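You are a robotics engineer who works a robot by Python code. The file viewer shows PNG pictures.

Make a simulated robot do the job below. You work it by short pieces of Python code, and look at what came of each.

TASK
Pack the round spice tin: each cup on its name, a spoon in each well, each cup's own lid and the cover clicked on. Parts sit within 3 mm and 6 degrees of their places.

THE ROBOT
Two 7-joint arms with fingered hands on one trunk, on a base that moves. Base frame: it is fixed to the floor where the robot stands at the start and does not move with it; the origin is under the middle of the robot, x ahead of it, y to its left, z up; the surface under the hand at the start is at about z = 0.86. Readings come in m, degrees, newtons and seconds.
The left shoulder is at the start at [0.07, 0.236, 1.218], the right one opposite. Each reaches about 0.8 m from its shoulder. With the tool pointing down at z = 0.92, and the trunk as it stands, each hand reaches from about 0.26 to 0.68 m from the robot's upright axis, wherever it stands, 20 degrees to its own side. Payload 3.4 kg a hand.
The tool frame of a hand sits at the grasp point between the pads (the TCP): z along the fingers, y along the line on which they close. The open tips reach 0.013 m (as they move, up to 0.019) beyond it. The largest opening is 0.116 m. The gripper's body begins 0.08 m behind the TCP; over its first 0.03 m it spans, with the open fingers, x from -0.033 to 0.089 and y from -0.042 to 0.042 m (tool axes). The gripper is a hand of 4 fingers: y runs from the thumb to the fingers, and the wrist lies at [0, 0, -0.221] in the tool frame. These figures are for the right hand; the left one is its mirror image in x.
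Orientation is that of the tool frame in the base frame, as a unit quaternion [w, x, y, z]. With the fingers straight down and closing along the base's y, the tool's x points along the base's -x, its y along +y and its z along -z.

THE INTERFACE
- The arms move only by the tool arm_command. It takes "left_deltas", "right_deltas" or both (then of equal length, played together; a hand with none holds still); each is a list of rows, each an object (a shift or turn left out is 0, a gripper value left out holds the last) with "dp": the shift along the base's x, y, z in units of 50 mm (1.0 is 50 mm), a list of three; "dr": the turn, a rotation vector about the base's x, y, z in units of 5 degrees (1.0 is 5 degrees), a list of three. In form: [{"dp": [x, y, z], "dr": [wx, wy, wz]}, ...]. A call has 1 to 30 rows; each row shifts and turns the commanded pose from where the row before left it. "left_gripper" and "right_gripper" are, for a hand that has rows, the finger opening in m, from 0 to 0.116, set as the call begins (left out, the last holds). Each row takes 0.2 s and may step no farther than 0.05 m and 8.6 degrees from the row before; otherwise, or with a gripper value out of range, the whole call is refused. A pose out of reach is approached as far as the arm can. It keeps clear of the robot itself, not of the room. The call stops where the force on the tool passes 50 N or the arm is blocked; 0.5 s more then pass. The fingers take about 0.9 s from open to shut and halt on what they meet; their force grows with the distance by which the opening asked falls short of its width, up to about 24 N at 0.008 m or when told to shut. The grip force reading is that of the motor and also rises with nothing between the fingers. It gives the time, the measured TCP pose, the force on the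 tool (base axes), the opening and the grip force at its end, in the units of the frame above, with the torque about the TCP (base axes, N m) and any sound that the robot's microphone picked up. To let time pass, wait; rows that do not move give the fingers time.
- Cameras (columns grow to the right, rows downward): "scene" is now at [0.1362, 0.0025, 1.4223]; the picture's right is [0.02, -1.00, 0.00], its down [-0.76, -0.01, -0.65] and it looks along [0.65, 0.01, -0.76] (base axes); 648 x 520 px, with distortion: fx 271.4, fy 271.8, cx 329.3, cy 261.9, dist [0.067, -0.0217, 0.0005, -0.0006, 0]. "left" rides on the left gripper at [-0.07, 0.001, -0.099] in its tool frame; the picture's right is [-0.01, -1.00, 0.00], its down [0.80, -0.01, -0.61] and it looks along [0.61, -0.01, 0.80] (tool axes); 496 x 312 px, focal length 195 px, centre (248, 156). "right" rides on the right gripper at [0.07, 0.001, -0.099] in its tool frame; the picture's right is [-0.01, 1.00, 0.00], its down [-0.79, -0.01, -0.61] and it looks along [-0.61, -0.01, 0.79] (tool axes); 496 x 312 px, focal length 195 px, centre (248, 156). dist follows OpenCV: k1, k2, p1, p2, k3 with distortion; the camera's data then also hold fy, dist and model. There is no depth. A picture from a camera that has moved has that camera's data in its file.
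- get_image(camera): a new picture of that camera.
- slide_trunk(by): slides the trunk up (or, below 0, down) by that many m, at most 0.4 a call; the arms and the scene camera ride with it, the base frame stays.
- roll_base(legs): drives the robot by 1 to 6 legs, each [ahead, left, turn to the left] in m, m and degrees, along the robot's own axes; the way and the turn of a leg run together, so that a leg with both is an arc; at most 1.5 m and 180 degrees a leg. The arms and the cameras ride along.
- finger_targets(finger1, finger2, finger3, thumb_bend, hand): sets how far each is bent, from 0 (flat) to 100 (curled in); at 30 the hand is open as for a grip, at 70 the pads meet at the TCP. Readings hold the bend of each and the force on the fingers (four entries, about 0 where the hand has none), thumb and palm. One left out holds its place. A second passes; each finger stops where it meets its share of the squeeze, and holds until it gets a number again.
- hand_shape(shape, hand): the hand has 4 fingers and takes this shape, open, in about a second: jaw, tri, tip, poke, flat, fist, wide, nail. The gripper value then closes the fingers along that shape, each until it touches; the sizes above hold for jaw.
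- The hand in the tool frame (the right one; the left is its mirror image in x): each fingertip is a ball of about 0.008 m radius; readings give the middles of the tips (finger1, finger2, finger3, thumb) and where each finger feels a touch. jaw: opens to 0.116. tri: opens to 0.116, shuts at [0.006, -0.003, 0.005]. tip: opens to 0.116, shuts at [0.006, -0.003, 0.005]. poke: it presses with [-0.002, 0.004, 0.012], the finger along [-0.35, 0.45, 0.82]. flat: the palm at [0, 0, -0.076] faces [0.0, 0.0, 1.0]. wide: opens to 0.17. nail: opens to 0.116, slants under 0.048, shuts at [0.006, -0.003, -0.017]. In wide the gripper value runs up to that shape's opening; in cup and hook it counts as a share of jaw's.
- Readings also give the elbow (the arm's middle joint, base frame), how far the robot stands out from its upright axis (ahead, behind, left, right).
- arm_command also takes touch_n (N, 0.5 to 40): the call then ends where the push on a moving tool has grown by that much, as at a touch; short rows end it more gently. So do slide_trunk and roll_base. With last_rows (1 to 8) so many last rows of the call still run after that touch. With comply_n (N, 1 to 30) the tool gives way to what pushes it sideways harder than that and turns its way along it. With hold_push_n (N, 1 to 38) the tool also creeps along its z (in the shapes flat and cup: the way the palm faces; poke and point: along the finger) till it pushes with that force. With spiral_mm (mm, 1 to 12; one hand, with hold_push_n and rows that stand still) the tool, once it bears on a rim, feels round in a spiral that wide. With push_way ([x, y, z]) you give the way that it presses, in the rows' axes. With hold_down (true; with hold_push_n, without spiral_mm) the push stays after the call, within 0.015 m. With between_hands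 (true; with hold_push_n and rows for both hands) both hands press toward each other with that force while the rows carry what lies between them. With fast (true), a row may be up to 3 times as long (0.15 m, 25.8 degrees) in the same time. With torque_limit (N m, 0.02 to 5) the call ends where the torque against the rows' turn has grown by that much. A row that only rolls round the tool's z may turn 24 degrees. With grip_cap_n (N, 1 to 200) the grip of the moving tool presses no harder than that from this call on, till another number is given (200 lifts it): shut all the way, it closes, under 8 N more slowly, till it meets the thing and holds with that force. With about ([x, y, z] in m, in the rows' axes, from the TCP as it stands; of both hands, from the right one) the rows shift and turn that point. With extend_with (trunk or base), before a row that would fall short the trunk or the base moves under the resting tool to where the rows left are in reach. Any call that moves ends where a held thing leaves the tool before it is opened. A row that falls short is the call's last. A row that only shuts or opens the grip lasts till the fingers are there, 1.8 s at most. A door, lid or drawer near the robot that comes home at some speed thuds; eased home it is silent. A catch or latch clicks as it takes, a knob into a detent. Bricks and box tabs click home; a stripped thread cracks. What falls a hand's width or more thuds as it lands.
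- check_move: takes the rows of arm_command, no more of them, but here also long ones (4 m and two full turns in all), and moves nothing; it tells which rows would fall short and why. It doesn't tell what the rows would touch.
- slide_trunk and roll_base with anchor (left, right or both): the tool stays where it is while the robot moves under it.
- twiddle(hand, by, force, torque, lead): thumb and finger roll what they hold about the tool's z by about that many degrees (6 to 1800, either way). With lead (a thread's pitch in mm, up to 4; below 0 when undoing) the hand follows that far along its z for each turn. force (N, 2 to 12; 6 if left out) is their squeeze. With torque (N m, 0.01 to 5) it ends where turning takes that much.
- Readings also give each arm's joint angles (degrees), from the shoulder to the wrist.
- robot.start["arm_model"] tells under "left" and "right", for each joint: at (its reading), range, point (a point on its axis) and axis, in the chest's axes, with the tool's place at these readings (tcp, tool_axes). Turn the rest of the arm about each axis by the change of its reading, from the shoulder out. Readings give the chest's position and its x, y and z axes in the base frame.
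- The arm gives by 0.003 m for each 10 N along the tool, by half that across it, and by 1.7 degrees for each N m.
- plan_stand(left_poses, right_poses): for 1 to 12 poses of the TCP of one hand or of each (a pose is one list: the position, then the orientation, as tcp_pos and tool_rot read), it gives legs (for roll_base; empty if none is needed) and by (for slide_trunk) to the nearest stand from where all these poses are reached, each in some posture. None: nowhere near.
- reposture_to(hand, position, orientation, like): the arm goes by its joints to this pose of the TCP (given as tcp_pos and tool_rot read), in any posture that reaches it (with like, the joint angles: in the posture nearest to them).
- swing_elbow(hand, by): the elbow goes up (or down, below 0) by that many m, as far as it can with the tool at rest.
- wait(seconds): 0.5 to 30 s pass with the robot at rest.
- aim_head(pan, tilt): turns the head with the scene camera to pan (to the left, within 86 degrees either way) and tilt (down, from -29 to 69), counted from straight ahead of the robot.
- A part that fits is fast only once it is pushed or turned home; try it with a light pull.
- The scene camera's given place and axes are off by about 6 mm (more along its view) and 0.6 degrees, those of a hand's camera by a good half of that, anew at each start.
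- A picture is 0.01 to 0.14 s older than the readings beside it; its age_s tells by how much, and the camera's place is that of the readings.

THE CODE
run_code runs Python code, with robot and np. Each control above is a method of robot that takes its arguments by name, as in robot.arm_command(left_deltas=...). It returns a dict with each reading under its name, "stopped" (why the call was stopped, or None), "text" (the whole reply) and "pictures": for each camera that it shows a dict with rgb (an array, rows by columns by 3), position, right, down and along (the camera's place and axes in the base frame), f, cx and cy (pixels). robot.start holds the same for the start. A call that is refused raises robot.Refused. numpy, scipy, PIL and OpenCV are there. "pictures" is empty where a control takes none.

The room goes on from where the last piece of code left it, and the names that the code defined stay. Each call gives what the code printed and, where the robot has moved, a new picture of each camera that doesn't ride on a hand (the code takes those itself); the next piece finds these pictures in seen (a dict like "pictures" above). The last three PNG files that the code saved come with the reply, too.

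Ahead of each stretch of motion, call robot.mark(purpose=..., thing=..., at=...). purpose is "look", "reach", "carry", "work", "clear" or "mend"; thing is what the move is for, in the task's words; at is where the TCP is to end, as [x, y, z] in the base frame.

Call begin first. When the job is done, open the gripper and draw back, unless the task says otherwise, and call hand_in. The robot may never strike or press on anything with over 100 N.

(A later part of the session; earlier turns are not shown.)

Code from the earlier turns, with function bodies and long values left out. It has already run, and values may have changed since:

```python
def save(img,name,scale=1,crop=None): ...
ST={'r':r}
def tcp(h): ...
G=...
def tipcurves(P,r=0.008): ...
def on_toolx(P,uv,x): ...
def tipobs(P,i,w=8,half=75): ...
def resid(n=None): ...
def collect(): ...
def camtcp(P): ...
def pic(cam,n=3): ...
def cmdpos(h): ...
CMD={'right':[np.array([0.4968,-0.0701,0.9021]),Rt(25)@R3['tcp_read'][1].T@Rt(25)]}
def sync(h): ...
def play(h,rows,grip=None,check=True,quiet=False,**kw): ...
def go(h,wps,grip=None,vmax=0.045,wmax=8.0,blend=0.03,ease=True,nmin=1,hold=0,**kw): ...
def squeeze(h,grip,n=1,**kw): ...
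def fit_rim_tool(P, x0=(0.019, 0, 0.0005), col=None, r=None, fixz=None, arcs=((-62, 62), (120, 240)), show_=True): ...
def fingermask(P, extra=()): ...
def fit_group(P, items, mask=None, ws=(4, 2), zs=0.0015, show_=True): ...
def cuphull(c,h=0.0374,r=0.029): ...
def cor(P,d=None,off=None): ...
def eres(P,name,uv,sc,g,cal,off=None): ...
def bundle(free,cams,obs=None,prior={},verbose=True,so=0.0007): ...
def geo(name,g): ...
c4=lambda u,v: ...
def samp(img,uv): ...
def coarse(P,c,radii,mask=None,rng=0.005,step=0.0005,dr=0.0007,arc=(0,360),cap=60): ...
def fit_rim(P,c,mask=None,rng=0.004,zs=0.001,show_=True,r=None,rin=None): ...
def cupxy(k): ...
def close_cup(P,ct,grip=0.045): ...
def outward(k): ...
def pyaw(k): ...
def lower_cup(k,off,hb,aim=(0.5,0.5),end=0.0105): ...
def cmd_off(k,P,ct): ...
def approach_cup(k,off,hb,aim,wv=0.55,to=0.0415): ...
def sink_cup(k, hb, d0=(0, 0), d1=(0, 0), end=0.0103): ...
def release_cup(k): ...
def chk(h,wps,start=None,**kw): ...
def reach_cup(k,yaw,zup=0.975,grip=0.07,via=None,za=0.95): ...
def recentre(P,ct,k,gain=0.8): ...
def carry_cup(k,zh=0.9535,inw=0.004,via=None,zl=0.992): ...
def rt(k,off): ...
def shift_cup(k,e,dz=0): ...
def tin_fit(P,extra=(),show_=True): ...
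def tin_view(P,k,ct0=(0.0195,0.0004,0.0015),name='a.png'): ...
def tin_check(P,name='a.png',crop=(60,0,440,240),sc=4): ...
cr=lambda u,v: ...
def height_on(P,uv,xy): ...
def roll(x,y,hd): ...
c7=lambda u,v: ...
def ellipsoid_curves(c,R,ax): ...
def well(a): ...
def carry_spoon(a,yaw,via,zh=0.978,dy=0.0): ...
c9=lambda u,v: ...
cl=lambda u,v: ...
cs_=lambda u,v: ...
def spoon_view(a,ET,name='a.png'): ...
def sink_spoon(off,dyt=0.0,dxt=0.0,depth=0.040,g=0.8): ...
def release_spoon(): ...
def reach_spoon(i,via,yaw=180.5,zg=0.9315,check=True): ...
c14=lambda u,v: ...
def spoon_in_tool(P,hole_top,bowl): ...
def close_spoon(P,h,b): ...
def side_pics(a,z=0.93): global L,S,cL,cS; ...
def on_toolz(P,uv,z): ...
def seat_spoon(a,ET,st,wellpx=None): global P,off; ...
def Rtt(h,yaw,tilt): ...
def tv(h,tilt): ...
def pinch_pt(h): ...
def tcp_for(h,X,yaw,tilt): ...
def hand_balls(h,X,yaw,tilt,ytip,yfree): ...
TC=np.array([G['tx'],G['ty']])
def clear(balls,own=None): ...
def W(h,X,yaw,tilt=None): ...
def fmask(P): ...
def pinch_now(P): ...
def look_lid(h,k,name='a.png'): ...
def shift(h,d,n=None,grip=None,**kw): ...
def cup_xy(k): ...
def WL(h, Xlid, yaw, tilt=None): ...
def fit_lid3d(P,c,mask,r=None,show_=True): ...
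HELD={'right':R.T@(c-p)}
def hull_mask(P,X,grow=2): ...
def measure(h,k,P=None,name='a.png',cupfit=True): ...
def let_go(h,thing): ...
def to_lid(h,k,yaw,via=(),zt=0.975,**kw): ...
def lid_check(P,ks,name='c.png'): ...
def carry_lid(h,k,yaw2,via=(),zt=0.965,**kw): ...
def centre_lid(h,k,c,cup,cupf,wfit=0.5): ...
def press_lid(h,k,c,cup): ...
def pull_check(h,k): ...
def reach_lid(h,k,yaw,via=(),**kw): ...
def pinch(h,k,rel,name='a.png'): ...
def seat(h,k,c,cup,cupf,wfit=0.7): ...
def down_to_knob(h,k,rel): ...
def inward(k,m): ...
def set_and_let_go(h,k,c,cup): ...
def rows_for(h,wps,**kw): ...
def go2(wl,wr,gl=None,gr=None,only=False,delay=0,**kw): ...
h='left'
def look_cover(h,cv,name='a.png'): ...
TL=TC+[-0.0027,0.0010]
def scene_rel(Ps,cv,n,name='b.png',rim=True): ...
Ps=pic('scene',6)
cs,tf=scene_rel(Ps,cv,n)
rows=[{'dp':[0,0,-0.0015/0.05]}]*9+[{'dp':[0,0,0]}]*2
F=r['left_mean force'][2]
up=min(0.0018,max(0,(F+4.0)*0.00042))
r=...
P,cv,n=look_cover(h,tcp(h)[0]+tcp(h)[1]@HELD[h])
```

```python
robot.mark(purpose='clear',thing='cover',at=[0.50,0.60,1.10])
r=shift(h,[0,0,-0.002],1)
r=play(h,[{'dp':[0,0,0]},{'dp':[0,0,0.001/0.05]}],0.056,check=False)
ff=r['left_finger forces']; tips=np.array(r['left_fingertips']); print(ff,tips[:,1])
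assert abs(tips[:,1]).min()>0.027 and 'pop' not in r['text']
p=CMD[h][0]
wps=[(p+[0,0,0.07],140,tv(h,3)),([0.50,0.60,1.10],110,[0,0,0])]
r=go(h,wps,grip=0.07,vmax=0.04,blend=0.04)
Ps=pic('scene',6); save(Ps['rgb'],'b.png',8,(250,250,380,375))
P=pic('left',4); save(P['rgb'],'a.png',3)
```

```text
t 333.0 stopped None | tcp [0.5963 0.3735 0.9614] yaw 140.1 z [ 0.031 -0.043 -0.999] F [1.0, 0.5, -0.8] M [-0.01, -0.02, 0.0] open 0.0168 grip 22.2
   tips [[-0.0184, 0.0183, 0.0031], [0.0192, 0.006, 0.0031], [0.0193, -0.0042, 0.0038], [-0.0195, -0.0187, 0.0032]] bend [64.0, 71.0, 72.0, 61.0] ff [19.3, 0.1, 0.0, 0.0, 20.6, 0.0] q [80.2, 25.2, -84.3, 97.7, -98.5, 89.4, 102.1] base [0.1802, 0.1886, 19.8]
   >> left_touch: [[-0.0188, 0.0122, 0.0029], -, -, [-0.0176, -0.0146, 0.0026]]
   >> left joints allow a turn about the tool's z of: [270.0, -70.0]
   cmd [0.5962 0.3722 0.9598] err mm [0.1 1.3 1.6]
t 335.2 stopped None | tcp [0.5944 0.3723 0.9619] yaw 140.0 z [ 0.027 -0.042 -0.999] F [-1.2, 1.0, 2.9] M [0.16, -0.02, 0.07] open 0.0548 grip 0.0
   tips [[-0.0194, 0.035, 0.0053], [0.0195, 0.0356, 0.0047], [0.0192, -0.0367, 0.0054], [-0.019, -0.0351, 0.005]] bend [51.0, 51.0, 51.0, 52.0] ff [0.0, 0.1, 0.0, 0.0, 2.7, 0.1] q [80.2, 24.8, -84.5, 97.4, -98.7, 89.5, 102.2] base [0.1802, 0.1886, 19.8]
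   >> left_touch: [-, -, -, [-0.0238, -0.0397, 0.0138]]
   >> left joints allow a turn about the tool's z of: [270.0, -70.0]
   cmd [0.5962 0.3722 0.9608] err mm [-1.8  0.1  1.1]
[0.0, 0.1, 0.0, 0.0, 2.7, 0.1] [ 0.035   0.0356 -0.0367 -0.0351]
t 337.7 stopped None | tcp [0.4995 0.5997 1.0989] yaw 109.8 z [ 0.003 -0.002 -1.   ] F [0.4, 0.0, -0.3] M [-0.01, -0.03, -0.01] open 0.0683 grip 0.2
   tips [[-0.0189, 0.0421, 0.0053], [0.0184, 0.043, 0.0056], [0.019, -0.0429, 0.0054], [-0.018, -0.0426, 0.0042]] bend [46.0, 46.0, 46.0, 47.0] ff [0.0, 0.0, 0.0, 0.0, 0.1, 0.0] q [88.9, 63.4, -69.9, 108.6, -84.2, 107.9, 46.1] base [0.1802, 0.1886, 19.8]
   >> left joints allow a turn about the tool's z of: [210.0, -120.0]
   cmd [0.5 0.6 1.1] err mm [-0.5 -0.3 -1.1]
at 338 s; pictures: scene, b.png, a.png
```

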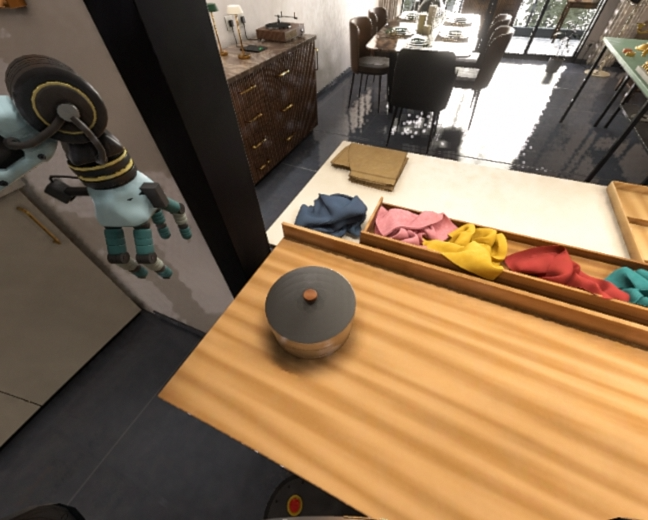

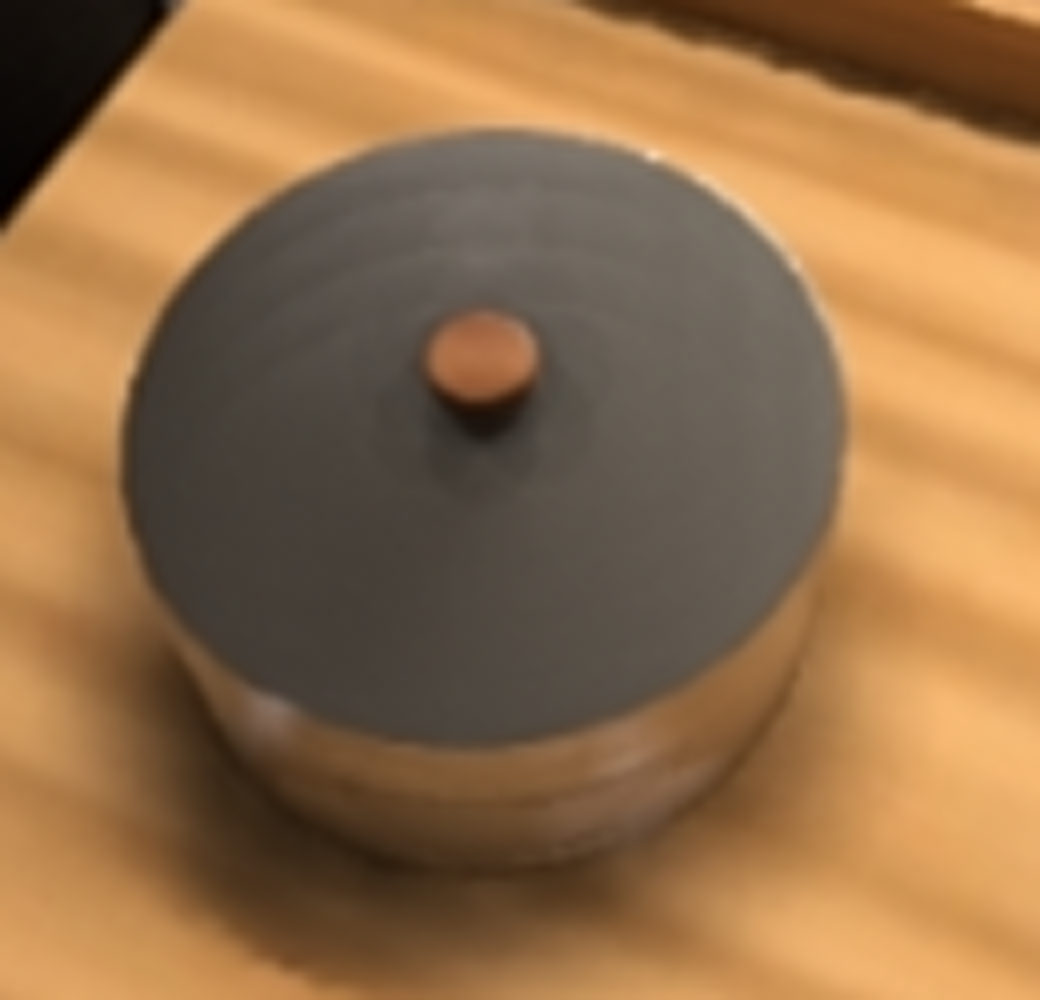

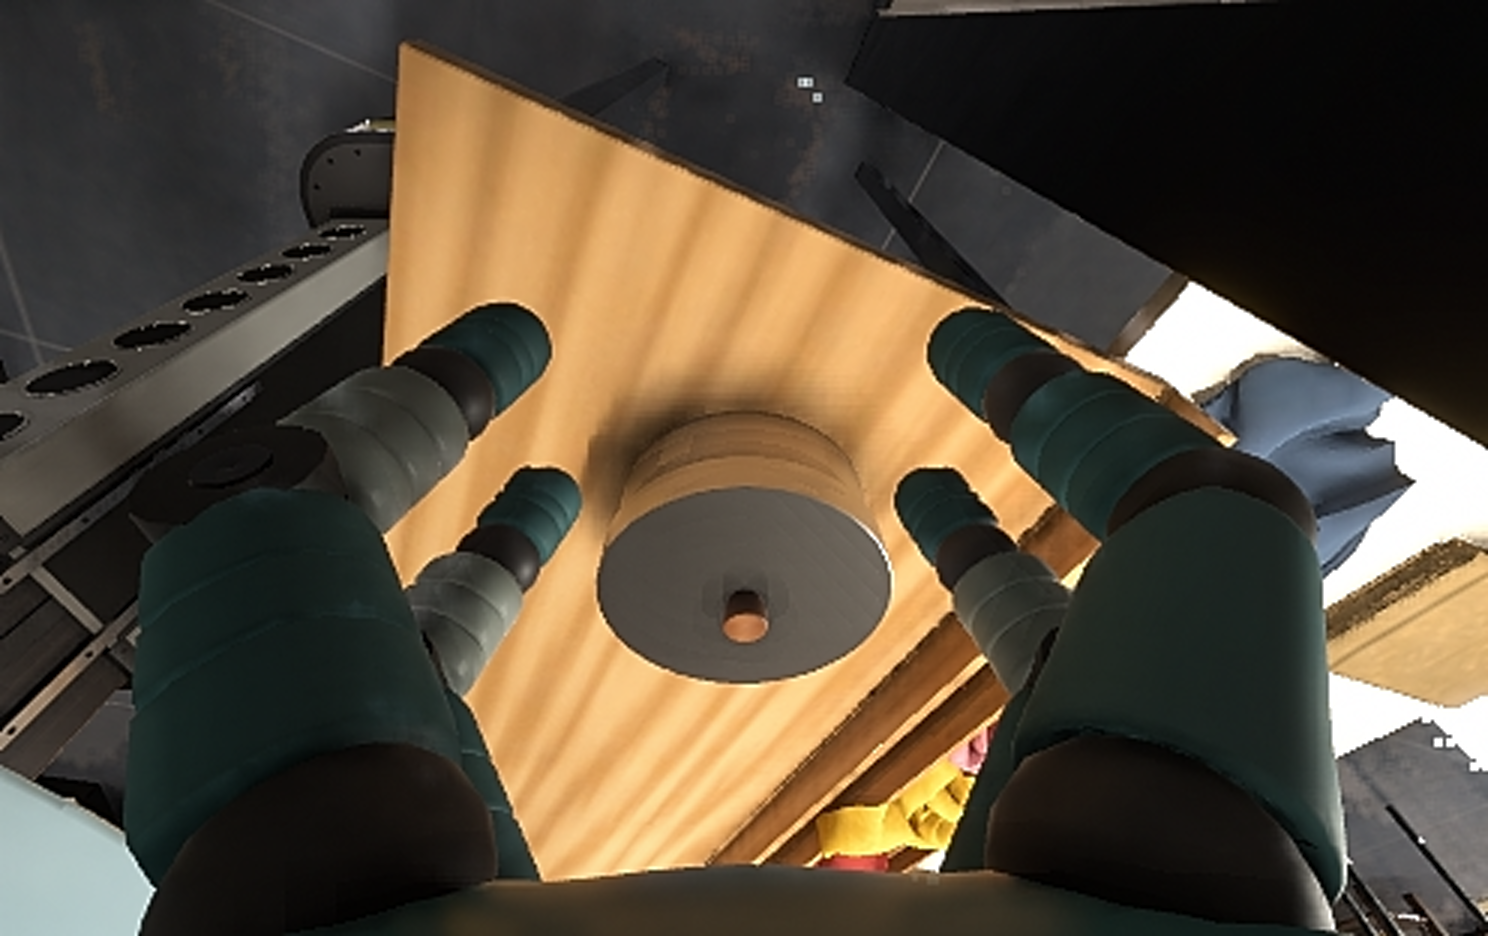

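```python
P,cv,n=look_cover('left',np.r_[0.5815,0.3865,0.946])
c=fit_rim(Ps,np.r_[TC,0.946],np.zeros(Ps['rgb'].shape[:2],np.uint8),rng=0.003,zs=0.001,r=G['rv'],rin=0); print('off tin axis mm',(c[:2]-TC)*1000)
print(ST['r']['right_opening'],ST['r']['left_opening'],ST['r']['right_tcp_pos'],ST['r']['left_tcp_pos'])
```

```text
cover top [0.581  0.3844 0.945 ] tool [ 0.2296 -0.0038  0.1547] rel pinch mm [  88.8 -232.8 -150.1] tilt deg [-0.27 -0.15] med|e| 0.12 300 90
rim world [0.5842 0.3854 0.9443] tool [0.5842 0.3854 0.9443] med|e| 0.15 120
off tin axis mm [-0.0294  1.1879]
0.0263 0.0683 [0.6081, -0.2119, 1.0635] [0.4995, 0.5997, 1.0989]
at 338 s; pictures: a.png
```

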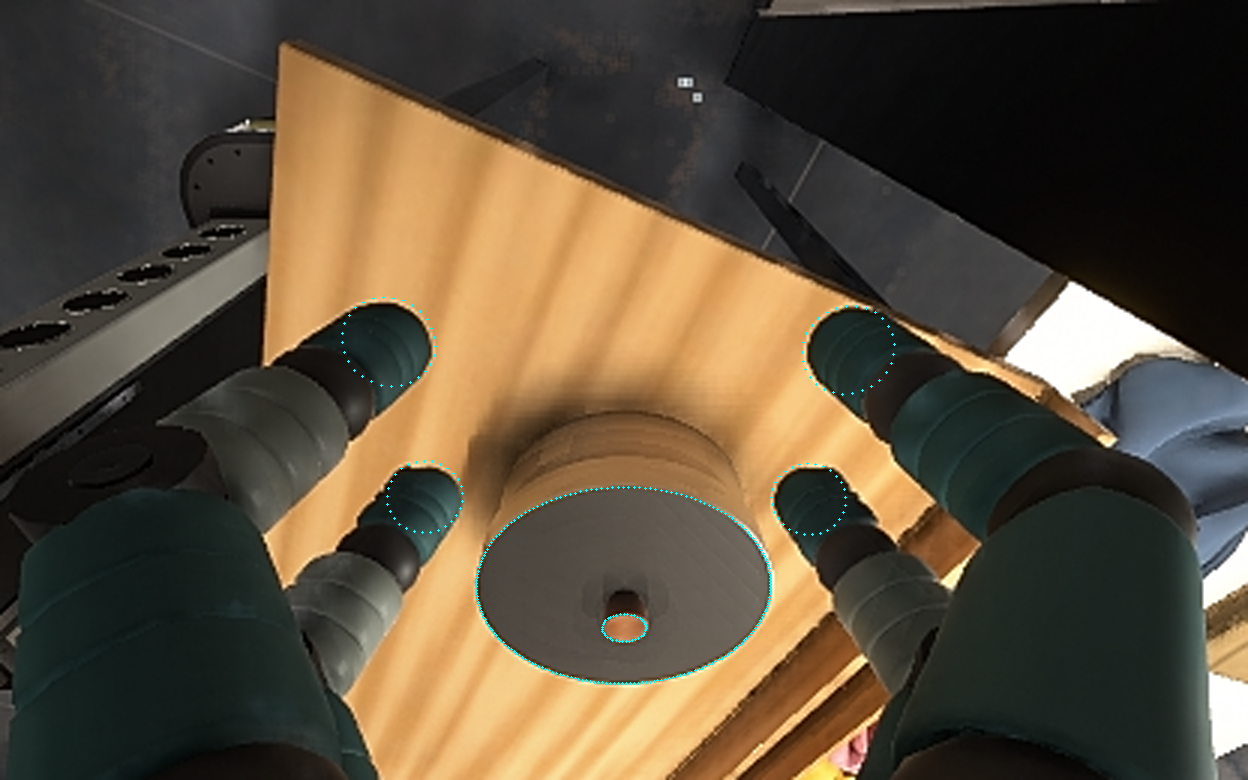

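Request:
hand_in()

```text
Handed in.
```

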